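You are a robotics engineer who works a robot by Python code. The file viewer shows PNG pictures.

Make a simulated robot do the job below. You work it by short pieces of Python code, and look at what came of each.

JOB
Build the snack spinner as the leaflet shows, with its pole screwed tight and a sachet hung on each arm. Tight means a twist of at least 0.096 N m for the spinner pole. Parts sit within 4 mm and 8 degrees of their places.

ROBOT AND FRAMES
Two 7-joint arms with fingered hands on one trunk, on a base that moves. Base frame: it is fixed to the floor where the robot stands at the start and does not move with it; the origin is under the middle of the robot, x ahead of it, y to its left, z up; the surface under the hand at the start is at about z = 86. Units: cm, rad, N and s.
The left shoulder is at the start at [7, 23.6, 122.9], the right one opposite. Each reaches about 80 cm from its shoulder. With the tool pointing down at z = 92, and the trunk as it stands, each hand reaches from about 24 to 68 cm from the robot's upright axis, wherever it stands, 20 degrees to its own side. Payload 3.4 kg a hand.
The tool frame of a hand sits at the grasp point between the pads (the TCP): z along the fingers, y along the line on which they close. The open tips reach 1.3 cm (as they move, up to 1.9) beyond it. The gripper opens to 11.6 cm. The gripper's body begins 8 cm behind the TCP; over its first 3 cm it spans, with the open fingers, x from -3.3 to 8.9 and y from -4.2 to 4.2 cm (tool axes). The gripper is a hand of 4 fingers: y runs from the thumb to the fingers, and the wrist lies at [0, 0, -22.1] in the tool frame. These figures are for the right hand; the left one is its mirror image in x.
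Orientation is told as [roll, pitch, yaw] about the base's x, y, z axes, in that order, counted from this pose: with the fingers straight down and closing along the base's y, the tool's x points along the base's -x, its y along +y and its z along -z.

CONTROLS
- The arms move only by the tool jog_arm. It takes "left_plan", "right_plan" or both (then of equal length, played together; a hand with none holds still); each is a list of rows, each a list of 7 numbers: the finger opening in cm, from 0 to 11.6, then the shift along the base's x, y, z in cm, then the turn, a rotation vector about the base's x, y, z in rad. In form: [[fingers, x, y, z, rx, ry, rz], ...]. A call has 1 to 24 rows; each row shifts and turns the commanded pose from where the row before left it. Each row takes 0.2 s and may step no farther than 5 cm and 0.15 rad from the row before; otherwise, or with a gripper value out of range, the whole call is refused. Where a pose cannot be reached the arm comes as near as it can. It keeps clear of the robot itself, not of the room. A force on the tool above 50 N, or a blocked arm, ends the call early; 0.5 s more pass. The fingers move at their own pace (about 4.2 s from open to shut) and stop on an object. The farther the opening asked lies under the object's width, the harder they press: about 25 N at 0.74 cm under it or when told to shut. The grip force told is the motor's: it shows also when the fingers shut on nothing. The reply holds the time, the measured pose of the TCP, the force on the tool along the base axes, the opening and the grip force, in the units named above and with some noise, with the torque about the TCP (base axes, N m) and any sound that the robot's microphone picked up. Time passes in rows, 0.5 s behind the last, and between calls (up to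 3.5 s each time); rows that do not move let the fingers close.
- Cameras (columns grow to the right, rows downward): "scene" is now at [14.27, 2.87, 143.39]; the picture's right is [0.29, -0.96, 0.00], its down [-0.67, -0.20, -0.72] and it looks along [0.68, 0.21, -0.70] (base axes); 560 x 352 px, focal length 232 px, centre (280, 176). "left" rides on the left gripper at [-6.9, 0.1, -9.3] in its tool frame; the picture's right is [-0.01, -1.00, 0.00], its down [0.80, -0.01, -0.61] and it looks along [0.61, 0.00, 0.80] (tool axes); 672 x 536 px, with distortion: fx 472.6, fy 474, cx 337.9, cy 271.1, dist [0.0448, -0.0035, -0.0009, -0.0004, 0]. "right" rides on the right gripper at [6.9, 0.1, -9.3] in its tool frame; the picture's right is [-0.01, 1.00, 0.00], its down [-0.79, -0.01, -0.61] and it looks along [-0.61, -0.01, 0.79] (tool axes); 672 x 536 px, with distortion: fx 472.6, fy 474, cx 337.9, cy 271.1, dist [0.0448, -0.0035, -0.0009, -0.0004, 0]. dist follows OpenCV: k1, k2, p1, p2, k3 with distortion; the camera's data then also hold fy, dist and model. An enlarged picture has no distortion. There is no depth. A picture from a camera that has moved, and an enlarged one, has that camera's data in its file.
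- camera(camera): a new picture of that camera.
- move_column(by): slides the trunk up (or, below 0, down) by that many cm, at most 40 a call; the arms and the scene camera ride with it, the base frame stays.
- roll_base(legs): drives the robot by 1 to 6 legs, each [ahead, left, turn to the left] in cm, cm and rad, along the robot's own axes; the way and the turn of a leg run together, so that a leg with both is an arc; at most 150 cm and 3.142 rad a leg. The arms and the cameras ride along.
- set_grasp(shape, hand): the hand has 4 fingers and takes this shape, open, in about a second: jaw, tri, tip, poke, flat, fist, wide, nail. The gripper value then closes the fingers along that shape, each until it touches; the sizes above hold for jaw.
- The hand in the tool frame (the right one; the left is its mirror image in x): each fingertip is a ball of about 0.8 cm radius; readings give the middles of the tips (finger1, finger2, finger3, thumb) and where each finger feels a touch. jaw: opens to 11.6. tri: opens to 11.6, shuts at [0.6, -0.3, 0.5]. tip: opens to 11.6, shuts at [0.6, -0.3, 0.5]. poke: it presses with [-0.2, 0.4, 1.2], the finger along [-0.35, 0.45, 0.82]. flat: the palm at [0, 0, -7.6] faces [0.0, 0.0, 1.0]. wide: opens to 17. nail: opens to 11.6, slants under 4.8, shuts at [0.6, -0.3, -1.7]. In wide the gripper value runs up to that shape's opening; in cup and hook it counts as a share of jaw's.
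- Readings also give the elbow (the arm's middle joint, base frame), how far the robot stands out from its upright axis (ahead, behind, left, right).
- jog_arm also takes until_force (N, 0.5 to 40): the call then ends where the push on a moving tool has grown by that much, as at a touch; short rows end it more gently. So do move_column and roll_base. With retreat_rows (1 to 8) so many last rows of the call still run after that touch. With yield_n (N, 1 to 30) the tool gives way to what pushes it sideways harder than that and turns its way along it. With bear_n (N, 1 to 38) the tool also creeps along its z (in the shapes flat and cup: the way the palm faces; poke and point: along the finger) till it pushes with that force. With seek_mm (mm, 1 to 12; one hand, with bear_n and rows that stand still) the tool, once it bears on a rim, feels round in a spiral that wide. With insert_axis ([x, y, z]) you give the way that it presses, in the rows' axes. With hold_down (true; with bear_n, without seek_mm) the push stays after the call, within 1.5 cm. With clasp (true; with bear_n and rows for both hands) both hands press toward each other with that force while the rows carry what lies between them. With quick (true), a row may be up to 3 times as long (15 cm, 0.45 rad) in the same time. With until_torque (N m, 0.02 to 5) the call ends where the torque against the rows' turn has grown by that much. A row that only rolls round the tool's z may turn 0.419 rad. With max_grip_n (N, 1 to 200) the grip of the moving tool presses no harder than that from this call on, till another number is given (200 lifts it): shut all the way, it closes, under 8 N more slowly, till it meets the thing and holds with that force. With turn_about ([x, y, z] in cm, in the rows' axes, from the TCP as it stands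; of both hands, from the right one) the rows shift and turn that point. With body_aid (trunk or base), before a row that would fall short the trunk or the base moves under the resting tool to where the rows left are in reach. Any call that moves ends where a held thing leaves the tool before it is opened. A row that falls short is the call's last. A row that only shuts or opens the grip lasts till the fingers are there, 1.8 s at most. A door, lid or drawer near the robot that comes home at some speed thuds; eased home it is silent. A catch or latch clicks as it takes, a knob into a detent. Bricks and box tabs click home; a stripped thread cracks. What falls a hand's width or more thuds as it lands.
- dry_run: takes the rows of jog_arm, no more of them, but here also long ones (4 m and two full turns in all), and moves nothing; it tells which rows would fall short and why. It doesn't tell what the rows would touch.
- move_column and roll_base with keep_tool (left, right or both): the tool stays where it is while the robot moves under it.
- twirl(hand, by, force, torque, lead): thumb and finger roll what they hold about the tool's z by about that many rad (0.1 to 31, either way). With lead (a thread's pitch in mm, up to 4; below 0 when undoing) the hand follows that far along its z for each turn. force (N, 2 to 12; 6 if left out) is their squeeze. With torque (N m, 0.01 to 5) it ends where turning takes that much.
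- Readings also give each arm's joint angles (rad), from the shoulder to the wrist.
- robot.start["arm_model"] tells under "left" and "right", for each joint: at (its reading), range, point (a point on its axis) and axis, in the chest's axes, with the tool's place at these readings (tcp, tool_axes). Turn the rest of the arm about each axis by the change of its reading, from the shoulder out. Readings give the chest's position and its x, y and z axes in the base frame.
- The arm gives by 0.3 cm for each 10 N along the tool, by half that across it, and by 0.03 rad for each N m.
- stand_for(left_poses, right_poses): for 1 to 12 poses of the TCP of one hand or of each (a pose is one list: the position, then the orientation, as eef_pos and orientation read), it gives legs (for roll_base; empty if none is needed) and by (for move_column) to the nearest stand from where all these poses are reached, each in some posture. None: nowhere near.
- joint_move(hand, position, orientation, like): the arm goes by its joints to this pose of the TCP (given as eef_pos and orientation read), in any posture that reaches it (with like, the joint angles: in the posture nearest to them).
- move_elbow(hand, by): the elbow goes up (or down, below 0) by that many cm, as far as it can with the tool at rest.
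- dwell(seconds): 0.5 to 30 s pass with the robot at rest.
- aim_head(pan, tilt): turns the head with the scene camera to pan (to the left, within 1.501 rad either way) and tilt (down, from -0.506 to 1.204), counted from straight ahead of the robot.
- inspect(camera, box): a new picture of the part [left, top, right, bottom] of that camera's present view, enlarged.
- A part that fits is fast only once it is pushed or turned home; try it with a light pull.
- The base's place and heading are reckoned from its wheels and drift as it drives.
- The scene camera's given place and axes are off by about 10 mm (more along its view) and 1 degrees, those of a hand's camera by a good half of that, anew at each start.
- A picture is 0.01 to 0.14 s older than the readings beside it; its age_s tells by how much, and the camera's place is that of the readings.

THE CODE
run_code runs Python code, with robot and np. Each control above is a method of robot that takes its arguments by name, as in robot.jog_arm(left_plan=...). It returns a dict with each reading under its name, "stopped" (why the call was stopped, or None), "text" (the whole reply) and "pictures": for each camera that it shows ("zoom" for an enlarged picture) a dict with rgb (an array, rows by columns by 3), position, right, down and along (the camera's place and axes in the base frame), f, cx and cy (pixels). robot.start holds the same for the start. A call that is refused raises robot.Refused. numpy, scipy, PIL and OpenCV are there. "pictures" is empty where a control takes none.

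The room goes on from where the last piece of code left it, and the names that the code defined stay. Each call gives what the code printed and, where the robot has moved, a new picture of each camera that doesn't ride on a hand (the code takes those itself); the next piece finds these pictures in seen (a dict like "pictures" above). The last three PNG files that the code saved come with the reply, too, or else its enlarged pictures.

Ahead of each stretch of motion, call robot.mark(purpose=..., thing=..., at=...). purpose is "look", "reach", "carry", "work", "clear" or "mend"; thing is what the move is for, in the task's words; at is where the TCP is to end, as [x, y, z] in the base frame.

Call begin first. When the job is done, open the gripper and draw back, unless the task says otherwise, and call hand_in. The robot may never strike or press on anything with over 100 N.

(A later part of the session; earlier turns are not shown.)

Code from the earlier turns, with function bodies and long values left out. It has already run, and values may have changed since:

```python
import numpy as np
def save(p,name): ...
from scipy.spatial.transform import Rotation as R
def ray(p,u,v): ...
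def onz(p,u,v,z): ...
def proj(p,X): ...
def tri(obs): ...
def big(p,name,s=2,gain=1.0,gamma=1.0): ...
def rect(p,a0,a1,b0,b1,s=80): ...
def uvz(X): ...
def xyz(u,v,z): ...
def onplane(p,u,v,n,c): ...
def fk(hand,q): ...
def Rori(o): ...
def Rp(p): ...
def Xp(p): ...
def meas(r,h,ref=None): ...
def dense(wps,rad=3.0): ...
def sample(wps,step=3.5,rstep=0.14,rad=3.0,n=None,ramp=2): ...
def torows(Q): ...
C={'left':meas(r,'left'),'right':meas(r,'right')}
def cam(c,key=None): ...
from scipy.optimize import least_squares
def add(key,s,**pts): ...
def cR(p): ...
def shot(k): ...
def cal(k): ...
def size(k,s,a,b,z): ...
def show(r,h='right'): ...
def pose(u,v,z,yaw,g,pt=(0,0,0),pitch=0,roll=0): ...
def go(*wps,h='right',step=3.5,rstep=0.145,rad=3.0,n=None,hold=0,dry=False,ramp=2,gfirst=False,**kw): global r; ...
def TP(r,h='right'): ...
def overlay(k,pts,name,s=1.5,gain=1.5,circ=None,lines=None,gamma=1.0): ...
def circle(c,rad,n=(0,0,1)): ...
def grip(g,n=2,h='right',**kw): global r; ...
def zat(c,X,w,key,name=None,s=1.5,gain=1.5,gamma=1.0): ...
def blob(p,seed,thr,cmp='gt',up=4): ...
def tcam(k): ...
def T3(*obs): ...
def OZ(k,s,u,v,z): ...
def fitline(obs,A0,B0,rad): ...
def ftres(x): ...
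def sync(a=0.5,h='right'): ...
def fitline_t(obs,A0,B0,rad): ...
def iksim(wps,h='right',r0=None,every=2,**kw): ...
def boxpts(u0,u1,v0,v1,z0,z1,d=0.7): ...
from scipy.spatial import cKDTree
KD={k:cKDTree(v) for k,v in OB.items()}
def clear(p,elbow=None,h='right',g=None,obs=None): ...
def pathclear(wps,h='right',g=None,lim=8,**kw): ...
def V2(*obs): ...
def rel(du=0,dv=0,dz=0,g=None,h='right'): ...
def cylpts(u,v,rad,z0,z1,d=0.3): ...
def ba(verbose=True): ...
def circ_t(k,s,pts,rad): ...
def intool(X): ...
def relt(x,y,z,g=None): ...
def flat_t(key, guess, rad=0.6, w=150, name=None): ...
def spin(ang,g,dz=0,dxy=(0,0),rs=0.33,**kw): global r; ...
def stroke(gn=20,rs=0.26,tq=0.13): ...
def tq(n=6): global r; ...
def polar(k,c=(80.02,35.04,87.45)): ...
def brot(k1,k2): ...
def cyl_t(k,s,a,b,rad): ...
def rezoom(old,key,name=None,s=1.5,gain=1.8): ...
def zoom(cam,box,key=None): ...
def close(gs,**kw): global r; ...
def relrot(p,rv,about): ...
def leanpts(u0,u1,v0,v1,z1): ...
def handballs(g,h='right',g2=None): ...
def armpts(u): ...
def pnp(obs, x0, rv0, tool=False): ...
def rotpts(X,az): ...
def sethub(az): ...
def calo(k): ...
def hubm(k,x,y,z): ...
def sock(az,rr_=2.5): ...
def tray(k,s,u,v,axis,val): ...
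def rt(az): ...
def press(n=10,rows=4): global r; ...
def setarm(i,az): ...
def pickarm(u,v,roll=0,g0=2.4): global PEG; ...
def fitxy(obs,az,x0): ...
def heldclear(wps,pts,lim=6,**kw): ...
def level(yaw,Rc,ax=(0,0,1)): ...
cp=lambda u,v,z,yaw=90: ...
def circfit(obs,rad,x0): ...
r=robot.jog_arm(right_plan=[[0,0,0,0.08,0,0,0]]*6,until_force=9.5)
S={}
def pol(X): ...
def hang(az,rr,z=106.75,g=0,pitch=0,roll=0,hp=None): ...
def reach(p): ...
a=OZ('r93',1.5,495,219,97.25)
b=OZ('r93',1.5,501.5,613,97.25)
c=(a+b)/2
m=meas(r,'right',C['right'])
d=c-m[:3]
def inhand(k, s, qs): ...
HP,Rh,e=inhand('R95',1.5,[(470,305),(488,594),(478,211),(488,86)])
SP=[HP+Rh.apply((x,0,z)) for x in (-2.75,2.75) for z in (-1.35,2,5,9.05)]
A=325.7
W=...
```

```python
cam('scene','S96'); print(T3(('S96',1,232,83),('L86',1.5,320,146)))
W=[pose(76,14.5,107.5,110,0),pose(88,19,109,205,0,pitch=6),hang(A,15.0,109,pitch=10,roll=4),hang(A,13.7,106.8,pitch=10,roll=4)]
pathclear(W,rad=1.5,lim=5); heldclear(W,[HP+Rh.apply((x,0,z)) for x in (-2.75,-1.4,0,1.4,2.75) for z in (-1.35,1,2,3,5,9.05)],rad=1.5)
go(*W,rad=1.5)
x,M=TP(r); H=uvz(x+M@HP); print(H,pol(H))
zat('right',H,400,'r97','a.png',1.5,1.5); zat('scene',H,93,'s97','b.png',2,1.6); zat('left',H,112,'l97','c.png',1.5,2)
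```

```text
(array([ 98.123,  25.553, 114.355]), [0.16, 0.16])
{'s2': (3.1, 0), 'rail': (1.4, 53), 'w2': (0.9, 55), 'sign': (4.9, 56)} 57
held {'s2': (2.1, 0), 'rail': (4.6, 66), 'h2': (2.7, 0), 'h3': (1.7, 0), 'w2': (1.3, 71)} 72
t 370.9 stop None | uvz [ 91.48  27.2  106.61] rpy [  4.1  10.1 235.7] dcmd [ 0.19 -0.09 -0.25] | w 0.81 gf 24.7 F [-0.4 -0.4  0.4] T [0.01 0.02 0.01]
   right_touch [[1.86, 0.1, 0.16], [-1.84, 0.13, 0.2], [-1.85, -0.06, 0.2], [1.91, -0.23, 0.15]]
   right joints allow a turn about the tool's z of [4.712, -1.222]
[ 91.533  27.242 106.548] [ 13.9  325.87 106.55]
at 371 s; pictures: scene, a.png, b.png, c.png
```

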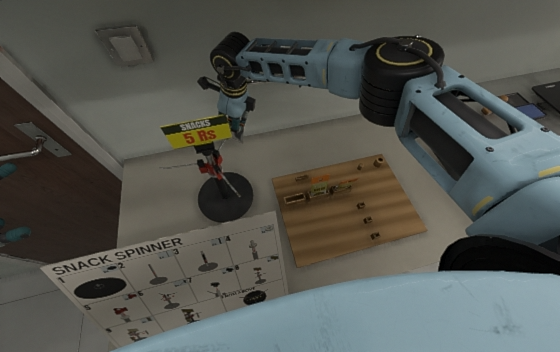

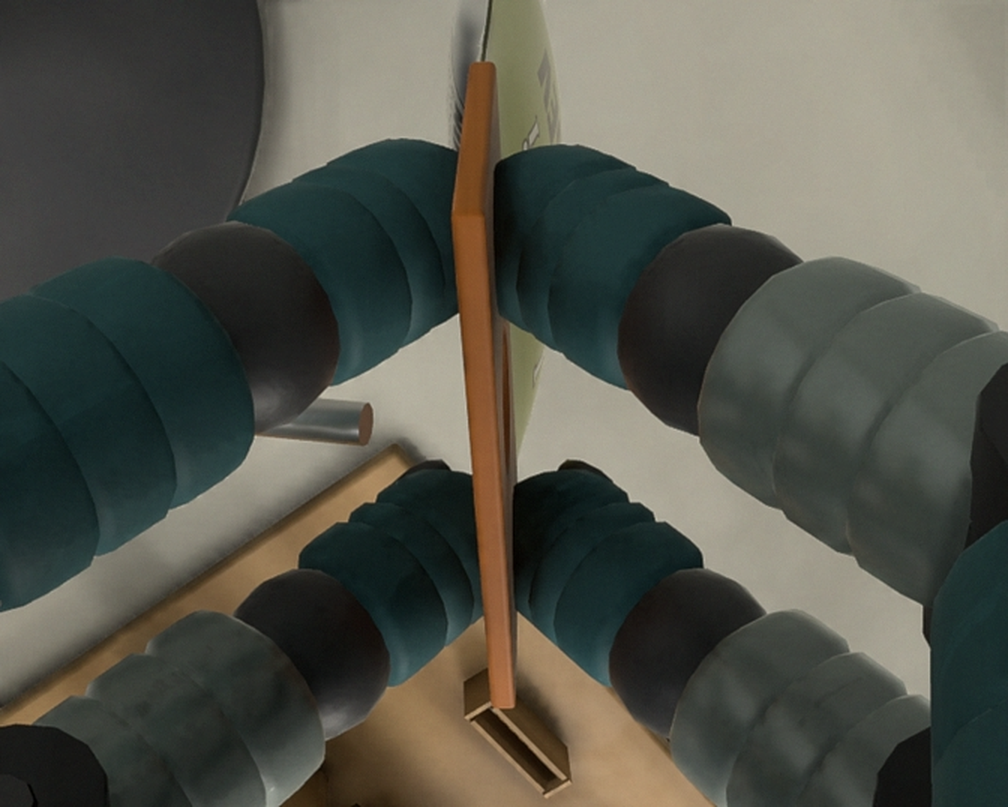

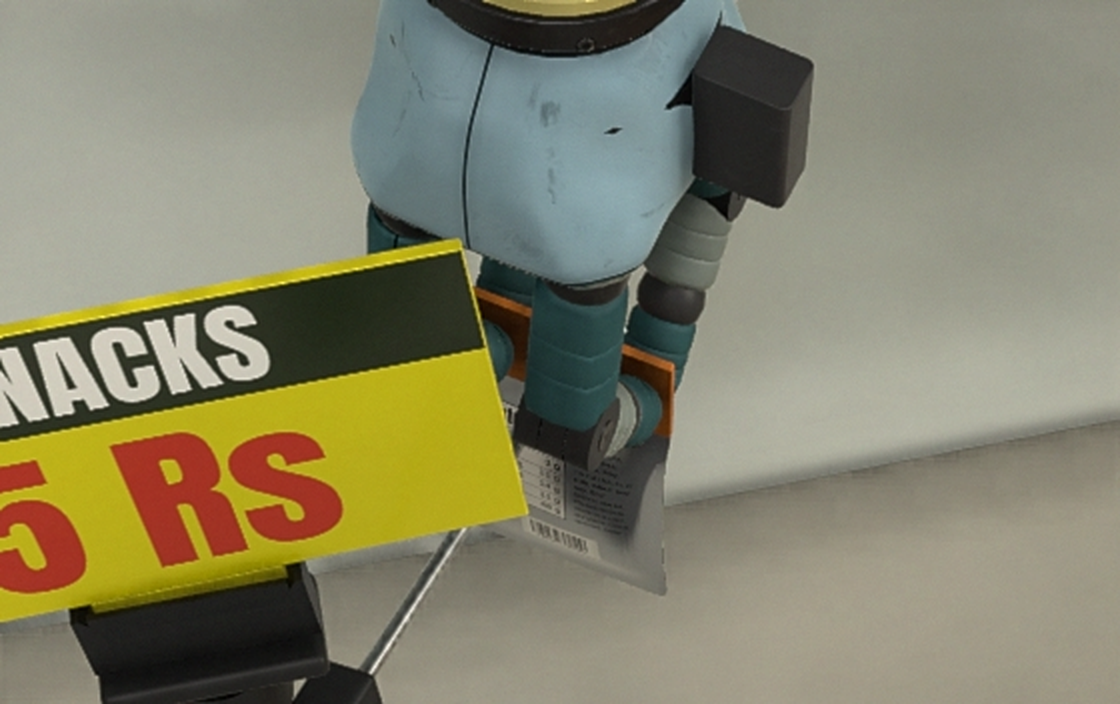

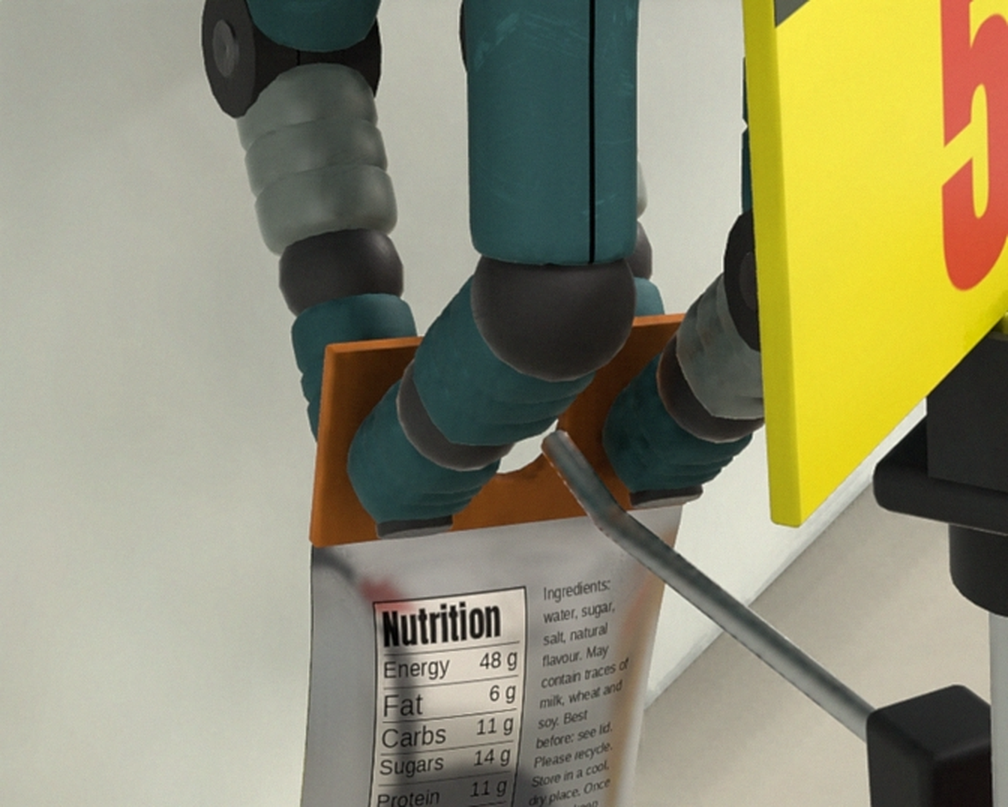

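```python
tip,e=T3(('r97',1.5,367,423),('l97',1.5,553,439)); print(tip,pol(tip),e,intool(tip))
ho,e=T3(('r97',1.5,483,400),('l97',1.5,511,429)); print(ho,pol(ho),e,intool(ho))
cn,e=T3(('r97',1.5,452,216),('l97',1.5,333,353)); print(intool(cn),e)
cn,e=T3(('r97',1.5,470,62),('l97',1.5,316,547)); print(intool(cn),e)
```

```text
[ 90.395  27.877 106.537] [ 12.6  325.35 106.54] [0.03, 0.03] [-0.065 -1.274 -0.028]
[ 91.347  27.3   106.234] [ 13.71 325.63 106.23] [0.05, 0.05] [-0.06  -0.187  0.358]
[ 2.671 -0.293 -0.985] [0.02, 0.02]
[ 2.703 -0.287  1.792] [0.01, 0.01]
at 371 s; pictures: none, as the robot has not moved
```

```python
A=325.45
go(hang(A,13.2,107.0,pitch=9.5,roll=4),hang(A,12.4,106.95,pitch=8.5,roll=3.5),hang(A,11.0,106.55,pitch=6.5,roll=2.5),step=0.4,rad=0.3,until_force=2.5,ramp=1)
x,M=TP(r); H=uvz(x+M@HP); print(H,pol(H))
rezoom('r97','r98','a.png',1.5,1.5); rezoom('l97','l98','c.png',1.5,2)
```

```text
t 372.9 stop None | uvz [ 89.07  28.76 106.33] rpy [  2.5   6.6 235.3] dcmd [ 0.03 -0.01 -0.29] | w 0.81 gf 25.0 F [0.3 0.3 0.4] T [-0.03 -0.01 -0.01]
   right_touch [[1.78, 0.11, 0.08], [-1.88, 0.1, 0.19], [-1.78, -0.08, 0.22], [1.87, -0.2, 0.3]]
   right joints allow a turn about the tool's z of [4.538, -1.222]
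[ 89.122  28.8   106.264] [ 11.03 325.54 106.26]
at 373 s; pictures: scene, a.png, c.png
```

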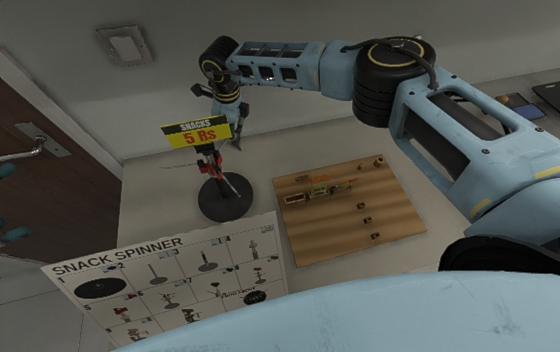

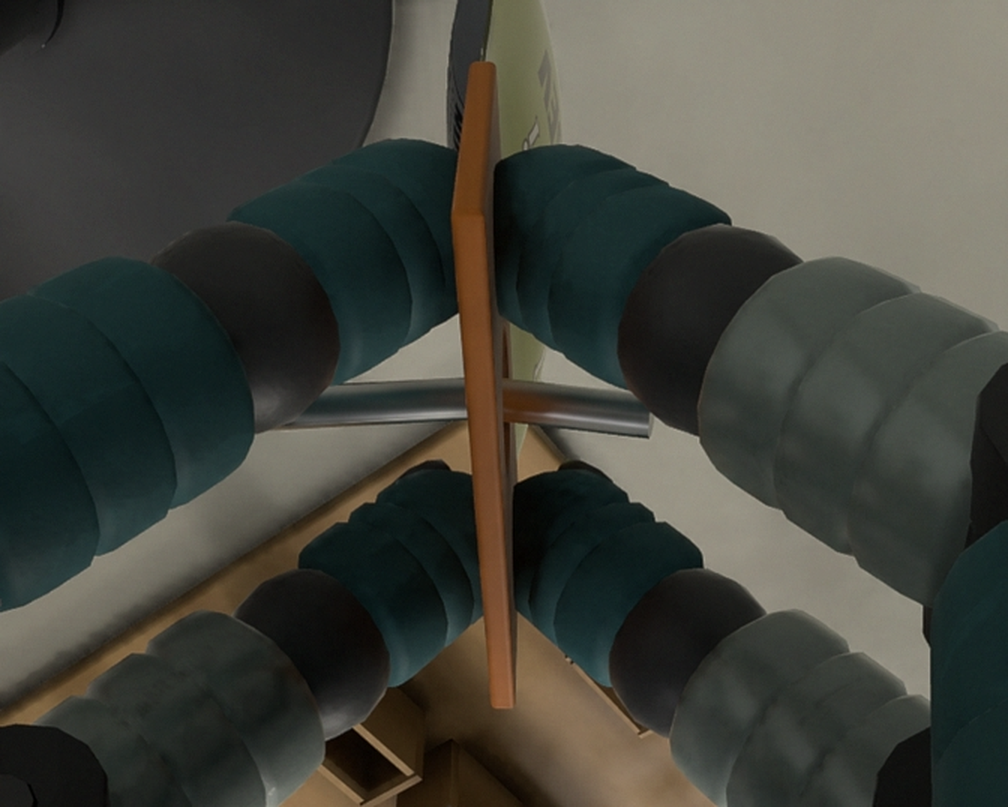

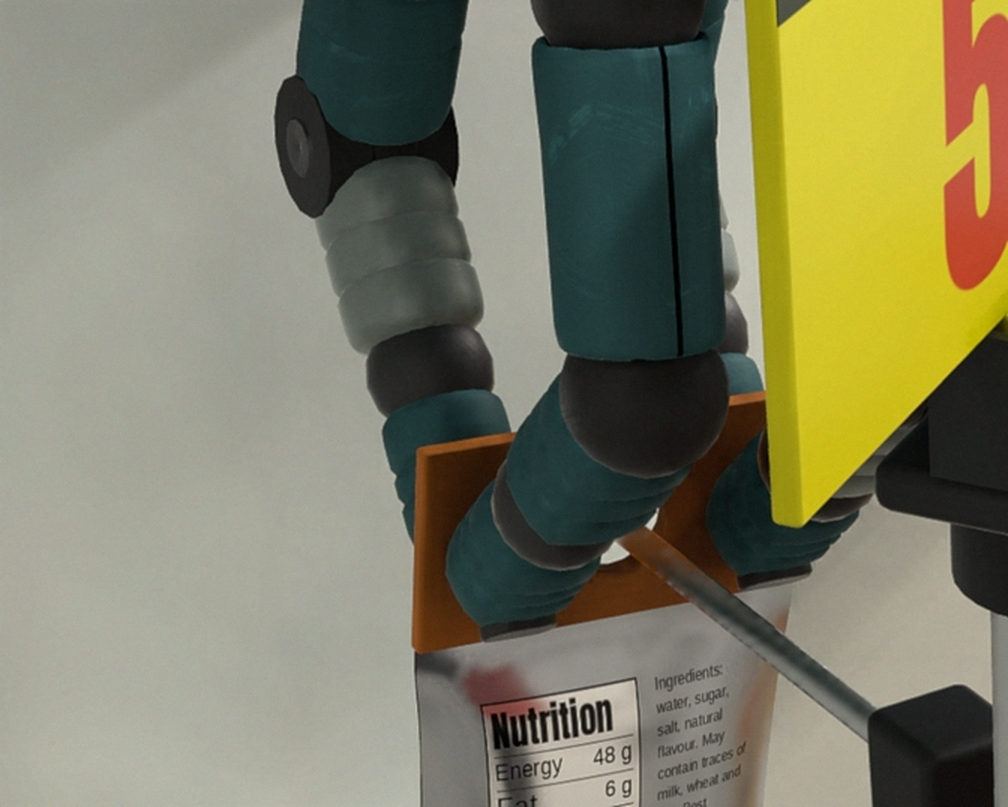

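```python
W=[hang(A-0.1,8.2,106.55,pitch=0.8,roll=0.3),hang(A-0.2,7.55,106.45)]
pathclear(W,lim=3,rad=0.3)
go(*W,step=0.5,rad=0.3,until_force=2.5,ramp=1)
x,M=TP(r); H=uvz(x+M@HP); print(H,pol(H))
rezoom('r97','r99','a.png',1.5,1.5); zat('left',(84,33,107),200,'l99','c.png',1.5,2); zat('scene',H,93,'s99','b.png',2,1.6)
```

```text
{'pole': (2.4, 6), 'hub': (2.3, 6), 'w2': (0.8, 0), 'cap': (1.2, 6), 'sign': (1.2, 6)} 7
t 375.1 stop None | uvz [ 86.3   30.61 106.29] rpy [ -0.2   0.2 235.3] dcmd [ 0.11 -0.1  -0.23] | w 0.81 gf 25.3 F [ 0.7 -0.1 -0.1] T [ 0.03 -0.01  0.01]
   right_touch [[1.8, 0.11, 0.1], [-1.95, 0.13, 0.19], [-1.76, -0.05, 0.17], [1.97, -0.27, 0.26]]
   right joints allow a turn about the tool's z of [4.538, -1.222]
[ 86.347  30.645 106.216] [  7.7  325.17 106.22]
at 375 s; pictures: scene, a.png, c.png, b.png
```

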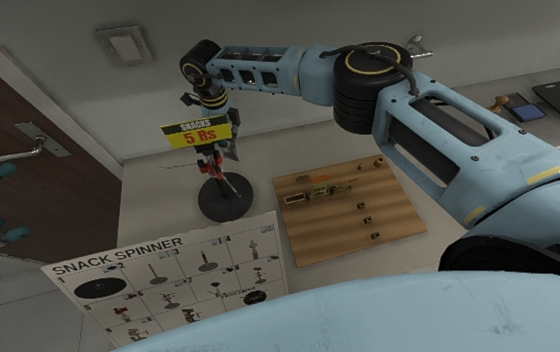

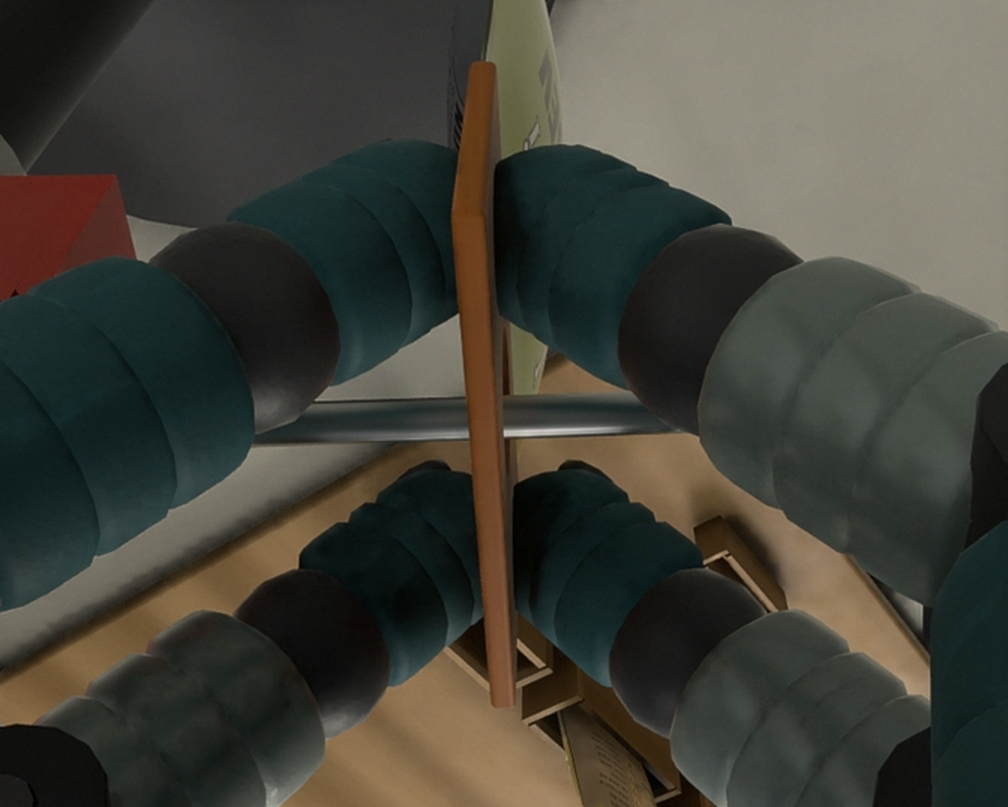

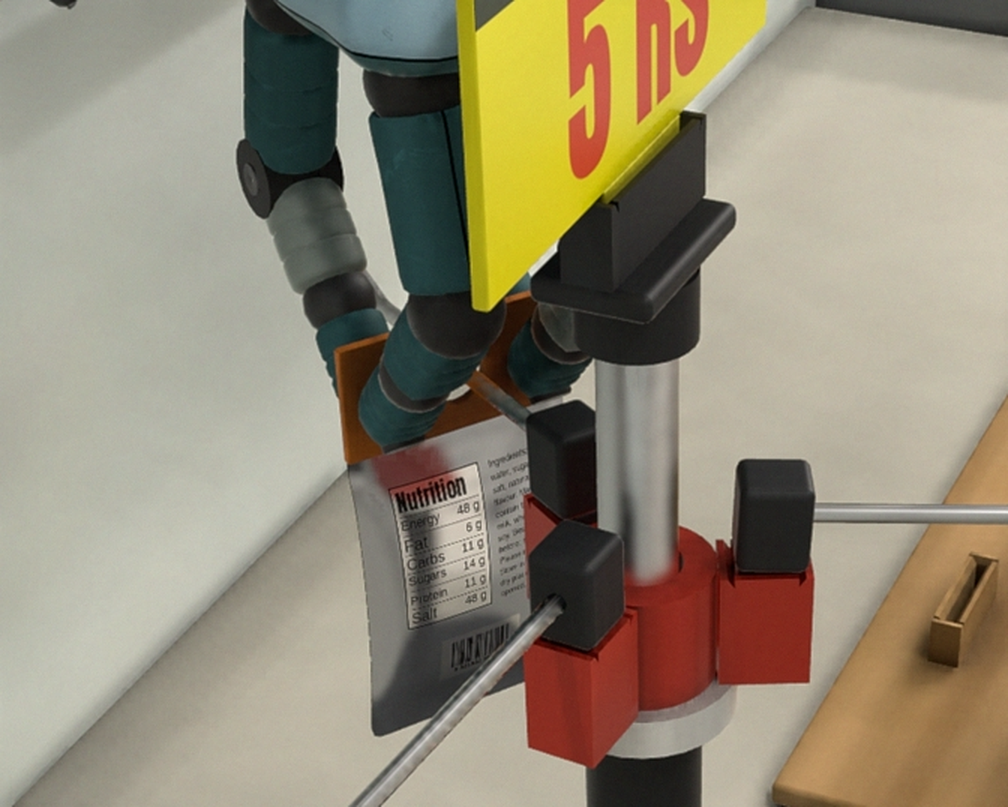

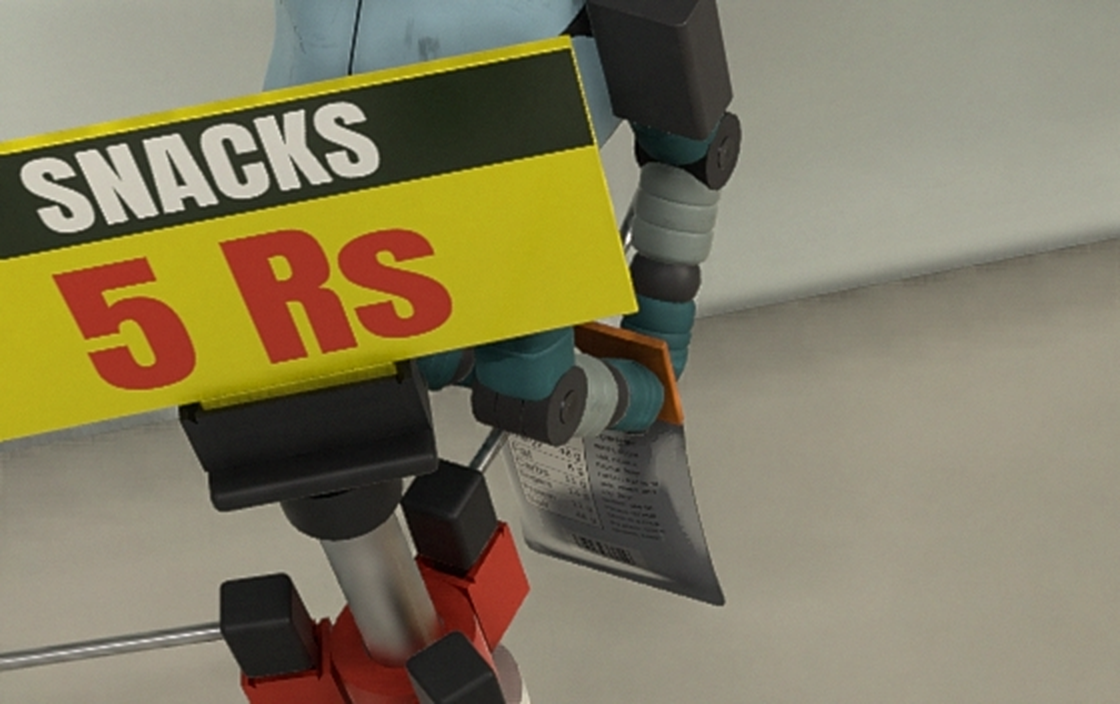

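```python
robot.mark(purpose="clear",thing="first sachet",at=list(xyz(*hang(A,7.9,109.8)[:3])))
close([0.5,1.0,1.5,1.5,1.5])
rezoom('r97','r100','a.png',1.5,1.5); rezoom('l99','l100','c.png',1.5,2)
def setsach(i,az,rr=7.6):
    X=np.vstack([boxpts(rr-.1,rr+.1,-2.75,2.75,104.6,107.4,.25),boxpts(rr-.8,rr+.8,-2.75,2.75,97,104.6,.5)]); KD['hs%d'%i]=cKDTree(rotpts(X,az))
setsach(2,A)
ro2=-11.5
print(uvz(Rp(pose(0,0,0,90,0,roll=ro2))@np.array([0,0,-1])), S[2][1].apply([0,0,1]))
```

```text
t 376.5 stop None | uvz [ 86.3   30.62 106.3 ] rpy [ -0.2   0.2 235.3] dcmd [ 0.11 -0.09 -0.22] | w 1.22 gf 0.1 F [ 0.3  0.5 -0.1] T [ 0.03 -0.01  0.  ]
   left_mean force [0.06, 0.16, 0.04]
   right_mean force [0.14, 0.01, -0.23]
   right joints allow a turn about the tool's z of [4.538, -1.222]
[[1.91, 0.8, 0.17], [-1.87, 0.9, 0.28], [-1.88, -0.83, 0.29], [1.91, -1.03, 0.37]]
[-0.199  0.     0.98 ] [ 0.2   -0.006  0.98 ]
at 377 s; pictures: scene, a.png, c.png
```

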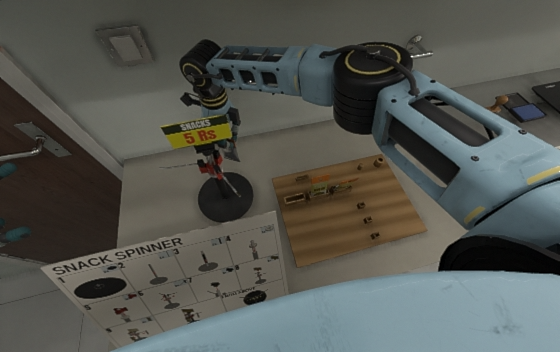

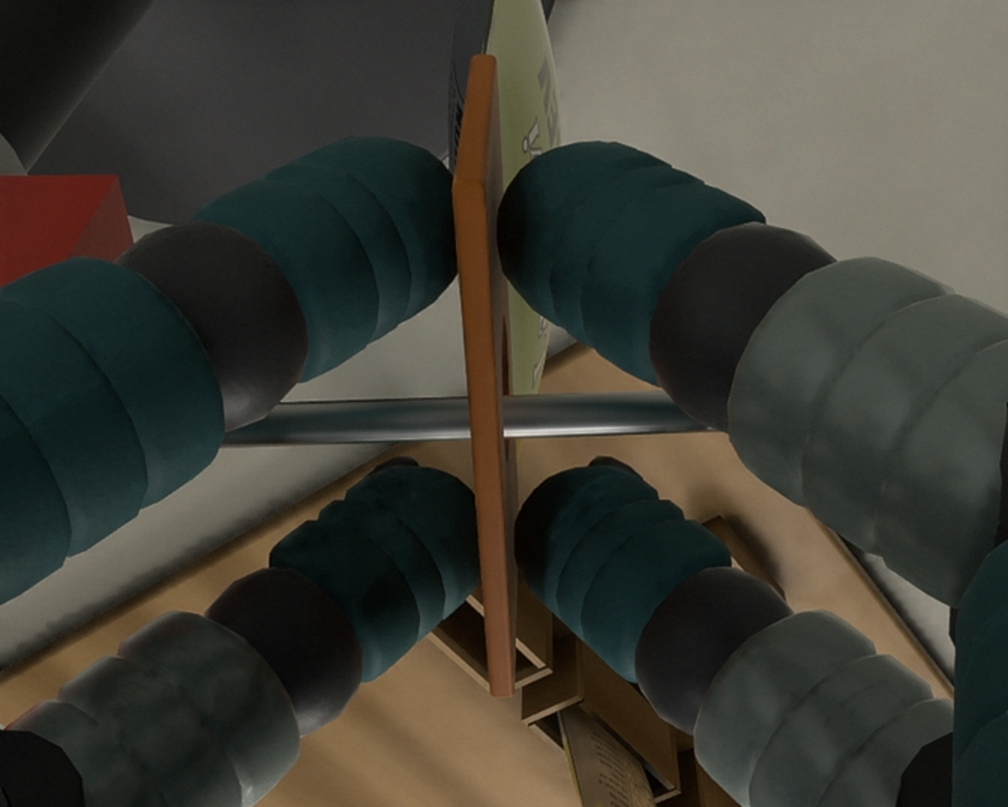

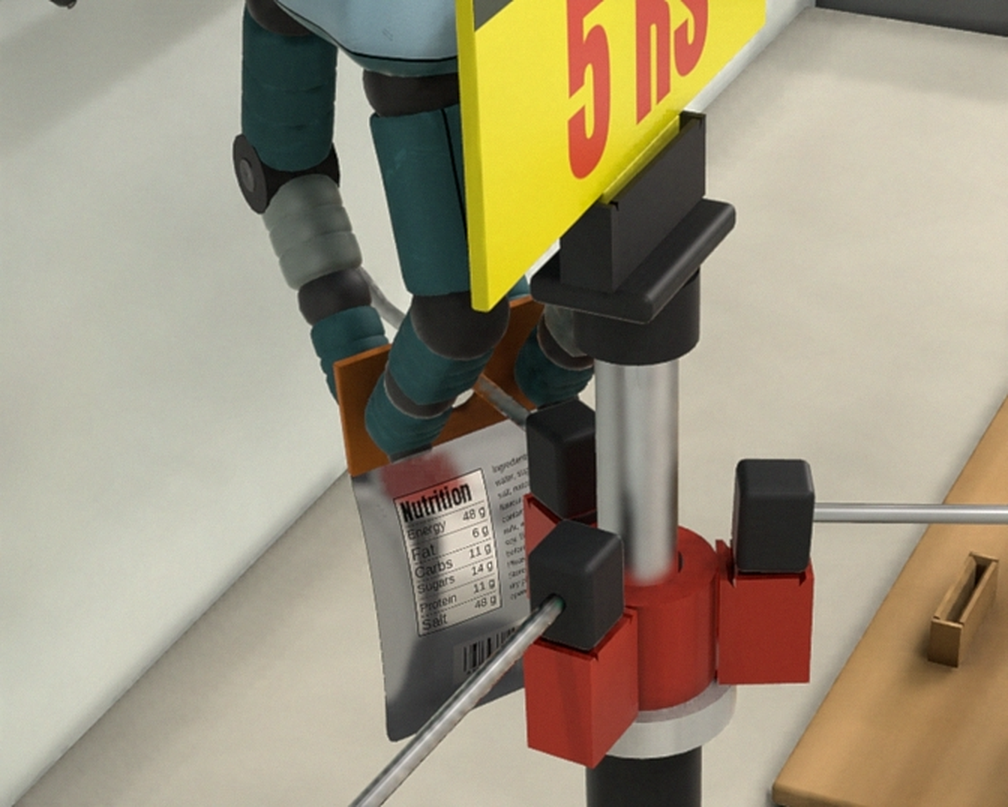

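```python
o2,R2=S[2][0]+[0.1,0.1,0.1],S[2][1]; up=R2.apply([0,0,1])
def spose(o,Rs,h,g,yaw=90):
    e=(Rs*R.from_euler('z',90,degrees=True)).as_euler('xyz',degrees=True); X=o+Rs.apply([0,0,h]); return pose(*X,e[2],g,pitch=e[1],roll=e[0])
print(spose(o2,R2,3.8,1.7))
W1=[hang(A-0.2,7.5,107.3,g=1.8,roll=-4,pitch=1),hang(A-0.2,7.55,109.9,g=1.8,roll=-10,pitch=4)]
W2=[hang(A-8,12.5,110.6,g=1.7,roll=-4,pitch=7),pose(85,17,109.5,185,1.7,pitch=3),spose(o2,R2,9,1.7),spose(o2,R2,3.8,1.7)]
pathclear(W1,lim=3,rad=0.5,step=0.3); pathclear(W1+W2,lim=4,rad=1.0,step=0.5); print([reach(p) for p in W1+W2])
rezoom('r97','r101','a.png',1.5,1.5)
```

```text
[74.538  6.271 99.393  0.201 -0.007  1.574  1.7  ]
{'pole': (1.9, 0), 'hub': (1.8, 0), 'w2': (0.8, 0), 'cap': (0.5, 4), 'sign': (0.7, 12), 'hs2': (0.6, 0)} 15
{'s1': (3.2, 83), 's2': (1.1, 83), 'rail': (3.7, 17), 'pole': (1.9, 0), 'hub': (1.8, 0), 'w1': (3.3, 0), 'w2': (0.8, 0), 'w3': (3.3, 0), 'cap': (0.5, 3), 'sign': (0.8, 7), 'hs2': (0.6, 0)} 84
[55.6, 55.4, 53.9, 47.7, 43.6, 44.5]
at 377 s; pictures: a.png
```

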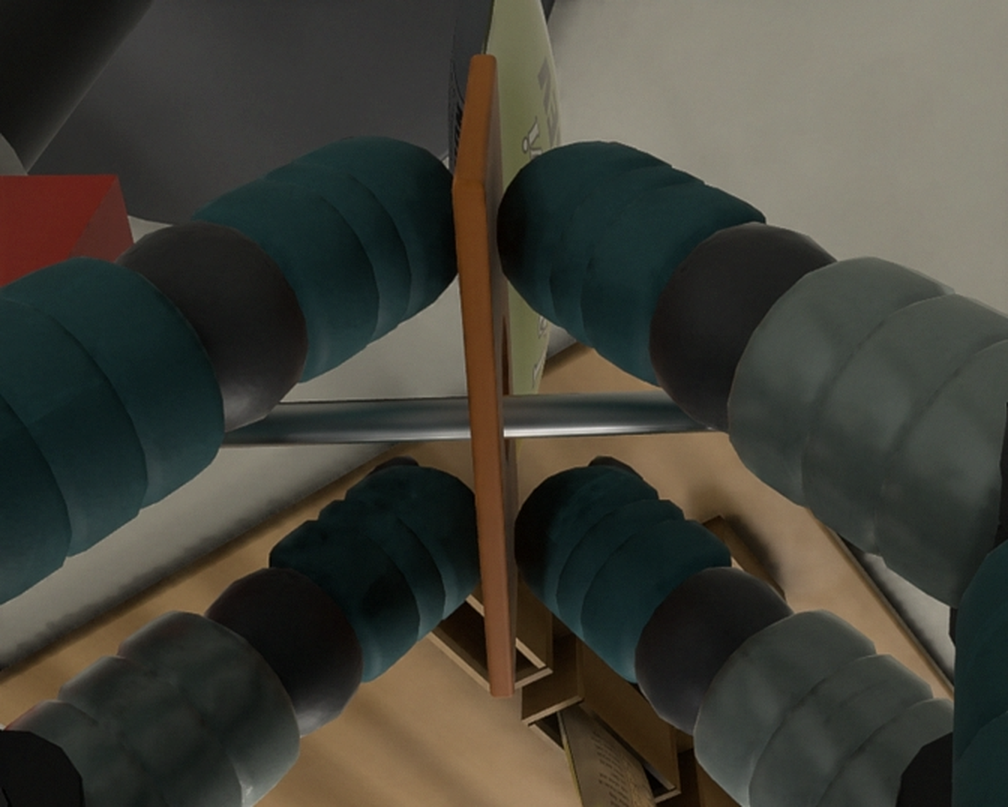

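```python
grip(1.8,1)
assert r['right_fingertips'][0][1]>1.4
W1=[hang(A-0.2,7.5,107.1,g=1.8,roll=-6,pitch=1.5),hang(A-0.2,7.55,109.9,g=1.8,roll=-12,pitch=4)]
pathclear(W1,lim=3,rad=0.5,step=0.3); print([reach(p) for p in W1])
go(*W1,step=0.8,rstep=0.05,rad=0.5,until_force=3,ramp=1)
rezoom('l99','l102','c.png',1.5,2)
if not r['stopped']:
    robot.mark(purpose="reach",thing="second sachet",at=list(xyz(*spose(o2,R2,0.4,1.7)[:3])))
    go(*W2,rad=2)
    zat('right',o2+[0,0,0.7],440,'r103','a.png',1.5,1.5); rezoom('l99','l103','b.png',1.5,2)
```

```text
t 377.6 stop None | uvz [ 86.3   30.62 106.3 ] rpy [ -0.2   0.2 235.3] dcmd [ 0.11 -0.09 -0.22] | w 1.78 gf 0.0 F [ 0.2 -0.1  0.2] T [-0.03  0.    0.  ]
   left_mean force [-0.14, 0.09, -0.04]
   right_mean force [0.08, 0.22, -0.07]
   right joints allow a turn about the tool's z of [4.538, -1.222]
[[1.88, 1.59, 0.47], [-1.96, 1.63, 0.44], [-1.92, -1.63, 0.5], [1.92, -1.75, 0.51]]
{'pole': (1.8, 0), 'hub': (1.7, 0), 'w2': (0.8, 0), 'cap': (0.6, 4), 'sign': (0.8, 11), 'hs2': (0.7, 2)} 15
[55.8, 55.9]
t 379.8 stop None | uvz [ 86.21  30.74 109.77] rpy [-11.8   4.1 234.9] dcmd [ 0.01  0.04 -0.2 ] | w 1.88 gf 0.1 F [ 0.1 -0.2  0. ] T [-0.02  0.02 -0.01]
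   right joints allow a turn about the tool's z of [4.887, -1.222]
t 385.3 stop None | uvz [74.62  6.28 99.2 ] rpy [11.4 -0.1 90.2] dcmd [ 0.09  0.01 -0.19] | w 1.88 gf 0.0 F [ 0.6  0.  -1.1] T [ 0.03 -0.    0.  ]
   right joints allow a turn about the tool's z of [2.094, -3.665]
at 385 s; pictures: scene, c.png, a.png, b.png
```

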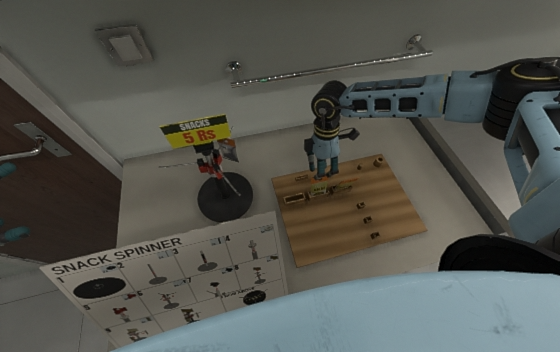

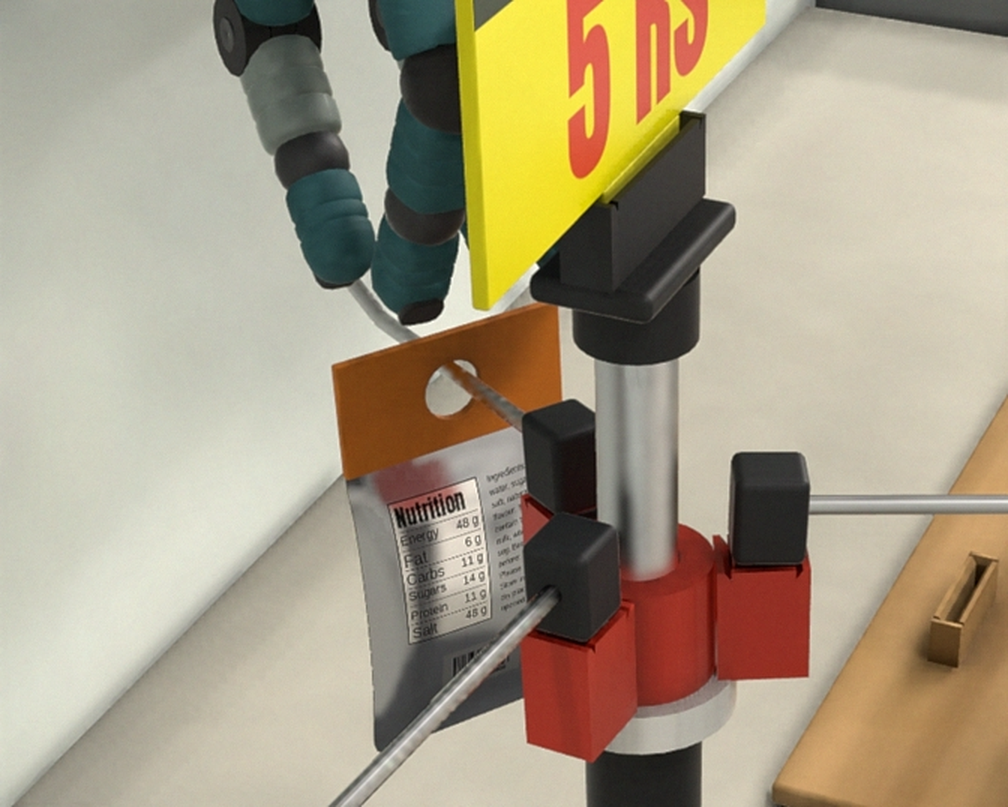

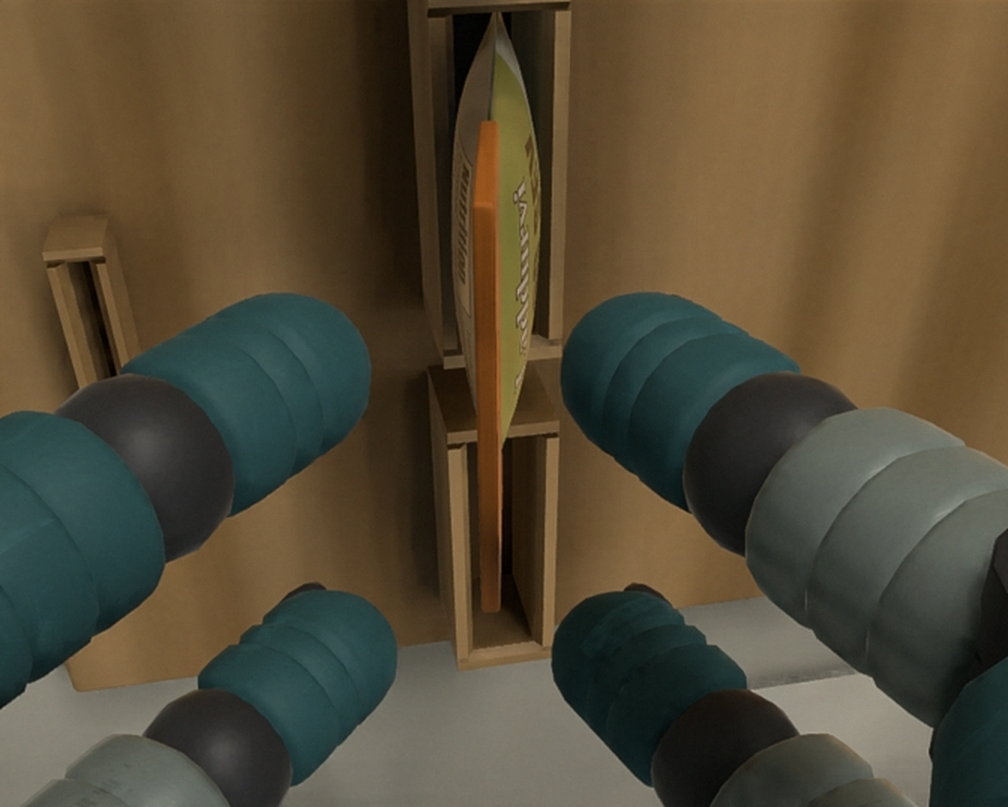

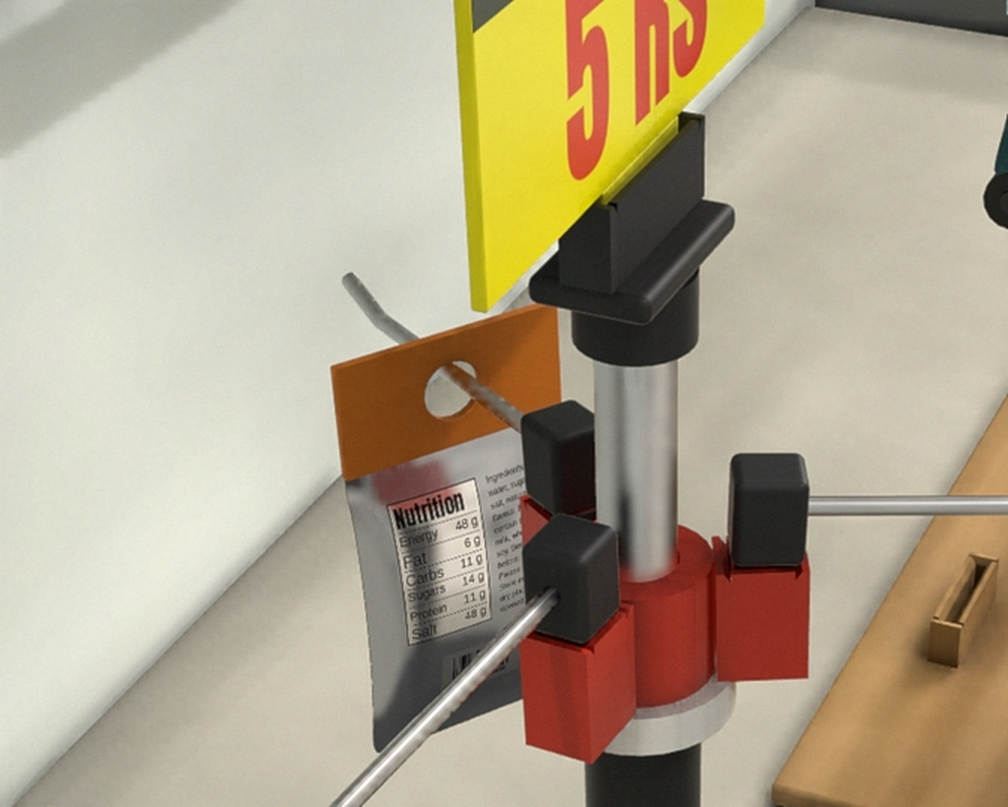

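```python
def inhand(k,s,qs,w=200):
    ms=[(2.75,0,-1.35),(-2.75,0,-1.35),(2.75,0,1.42),(2.75,0,9.05)]
    def res(x):
        Rm=R.from_rotvec(x[3:]); return np.r_[np.concatenate([proj(tcam(k),x[:3]+Rm.apply(m))-[(q[0]+.5)/s-.5,(q[1]+.5)/s-.5] for q,m in zip(qs,ms)]),x[3:]*10]
    so=least_squares(res,np.r_[0,0,2,0,0,0]); return so.x[:3],R.from_rotvec(so.x[3:]),np.round(so.fun,1)
o,Rh,e=inhand('r103',1.5,[(485,206),(491,611),(489,122)]); print(o,Rh.as_euler('xyz',degrees=True),e, intool(o2))
print(inhand('R95',1.5,[(470,305),(488,594),(478,211),(488,86)]))
d=(o+intool(o2))/2; d[1]=o[1]
go(relt(d[0],d[1]+0.1,1.0,1.6),relt(d[0],d[1]+0.1,d[2]-0.45,1.6),step=1.0,rad=0.5,until_force=3)
rezoom('r103','r104','a.png',1.5,1.5); rezoom('l91','l104','b.png')
```

```text
[0.167 0.199 3.393] [-0.113  0.221  0.206] [ 0. -0.  0.  0. -0.  0. -0.  0.  0.] [-0.01   0.132  3.628]
(array([0.058, 0.019, 0.067]), Rotation.from_matrix(array([[ 1.   ,  0.016,  0.002],
                            [-0.016,  1.   , -0.   ],
                            [-0.002,  0.   ,  1.   ]])), array([ 0.1, -1. , -0. ,  0.2, -0.2,  1.5,  0.1, -0.6,  0. ,  0. , -0.2]))
t 387.3 stop None | uvz [73.62  6.14 96.12] rpy [11.4 -0.1 90.2] dcmd [-0.01 -0.07 -0.33] | w 1.62 gf 0.0 F [ 0.5  0.3 -0.3] T [ 0.03  0.02 -0.03]
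   right joints allow a turn about the tool's z of [2.094, -3.665]
at 387 s; pictures: scene, a.png, b.png
```

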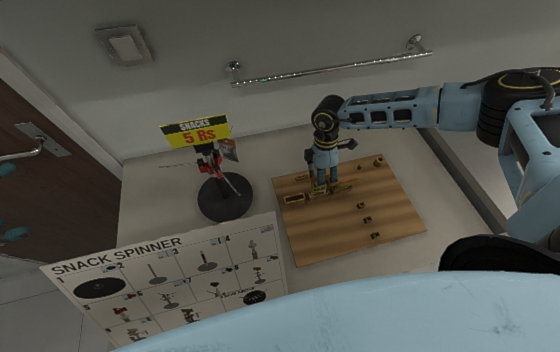

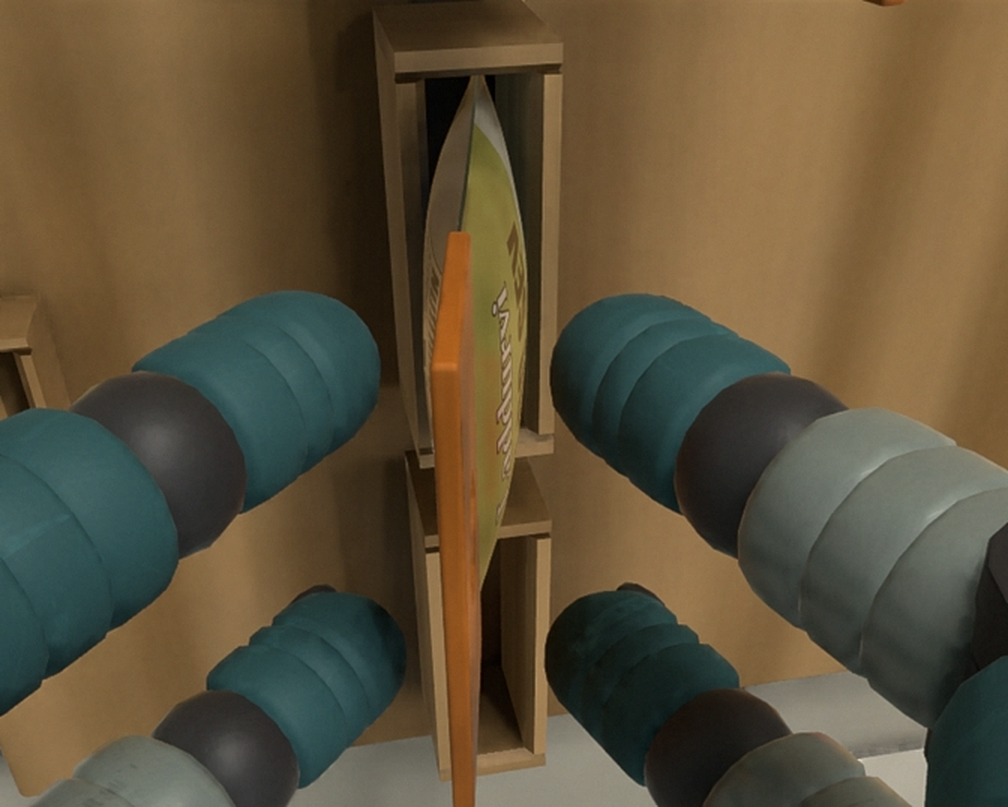

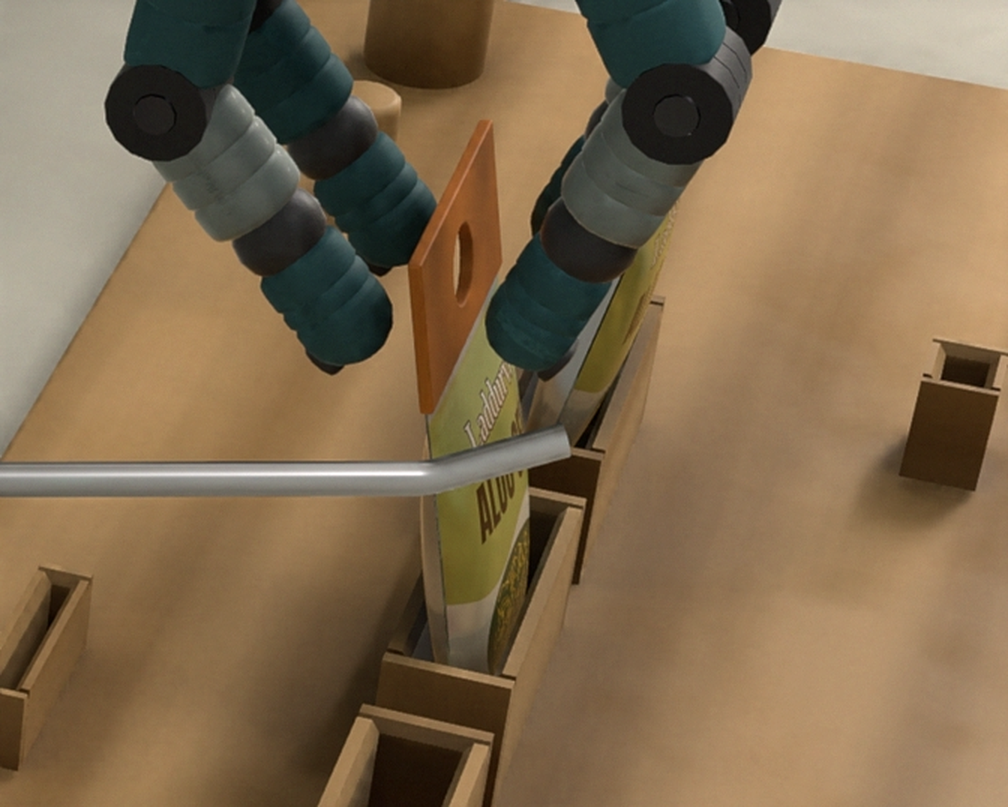

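```python
close([1.2,0.8,0.4,0.0,0.0,0.0])
assert all(t is not None for t in r['right_touch'])
robot.mark(purpose="carry",thing="second sachet onto the near arm",at=list(xyz(*hang(205,7.6,106.5)[:3])))
go(rel(0.55,0,4.0),step=1.2,until_force=5,ramp=1)
big(cam('right','R105'),'a.png',1.5,1.5); rezoom('s92','s105','b.png',2.5,1.6); rezoom('l92','l105','c.png')
```

```text
t 388.9 stop None | uvz [73.62  6.15 96.1 ] rpy [11.4 -0.1 90.2] dcmd [-0.01 -0.06 -0.35] | w 0.95 gf 24.9 F [-0.1  0.3 -0.1] T [ 0.01 -0.01  0.01]
   left_mean force [-0.14, -0.03, -0.04]
   right_mean force [0.03, 0.03, -0.17]
   right_touch [[1.95, 0.1, 0.2], [-1.91, 0.07, 0.26], [-1.95, -0.1, 0.21], [1.88, -0.29, 0.2]]
   right joints allow a turn about the tool's z of [2.094, -3.665]
[[1.88, 0.59, 0.11], [-1.92, 0.66, 0.14], [-1.93, -0.58, 0.18], [1.81, -0.71, 0.21]]
t 390.9 stop None | uvz [74.2   6.26 99.99] rpy [11.3 -0.1 90.2] dcmd [ 0.01  0.05 -0.46] | w 0.92 gf 24.9 F [-0.1 -0.5  0. ] T [-0.03  0.    0.01]
   right_touch [[1.98, 0.1, 0.2], [-1.87, 0.03, 0.22], [-1.88, -0.11, 0.17], [1.86, -0.23, 0.17]]
   right joints allow a turn about the tool's z of [2.094, -3.665]
at 391 s; pictures: scene, a.png, b.png, c.png
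```

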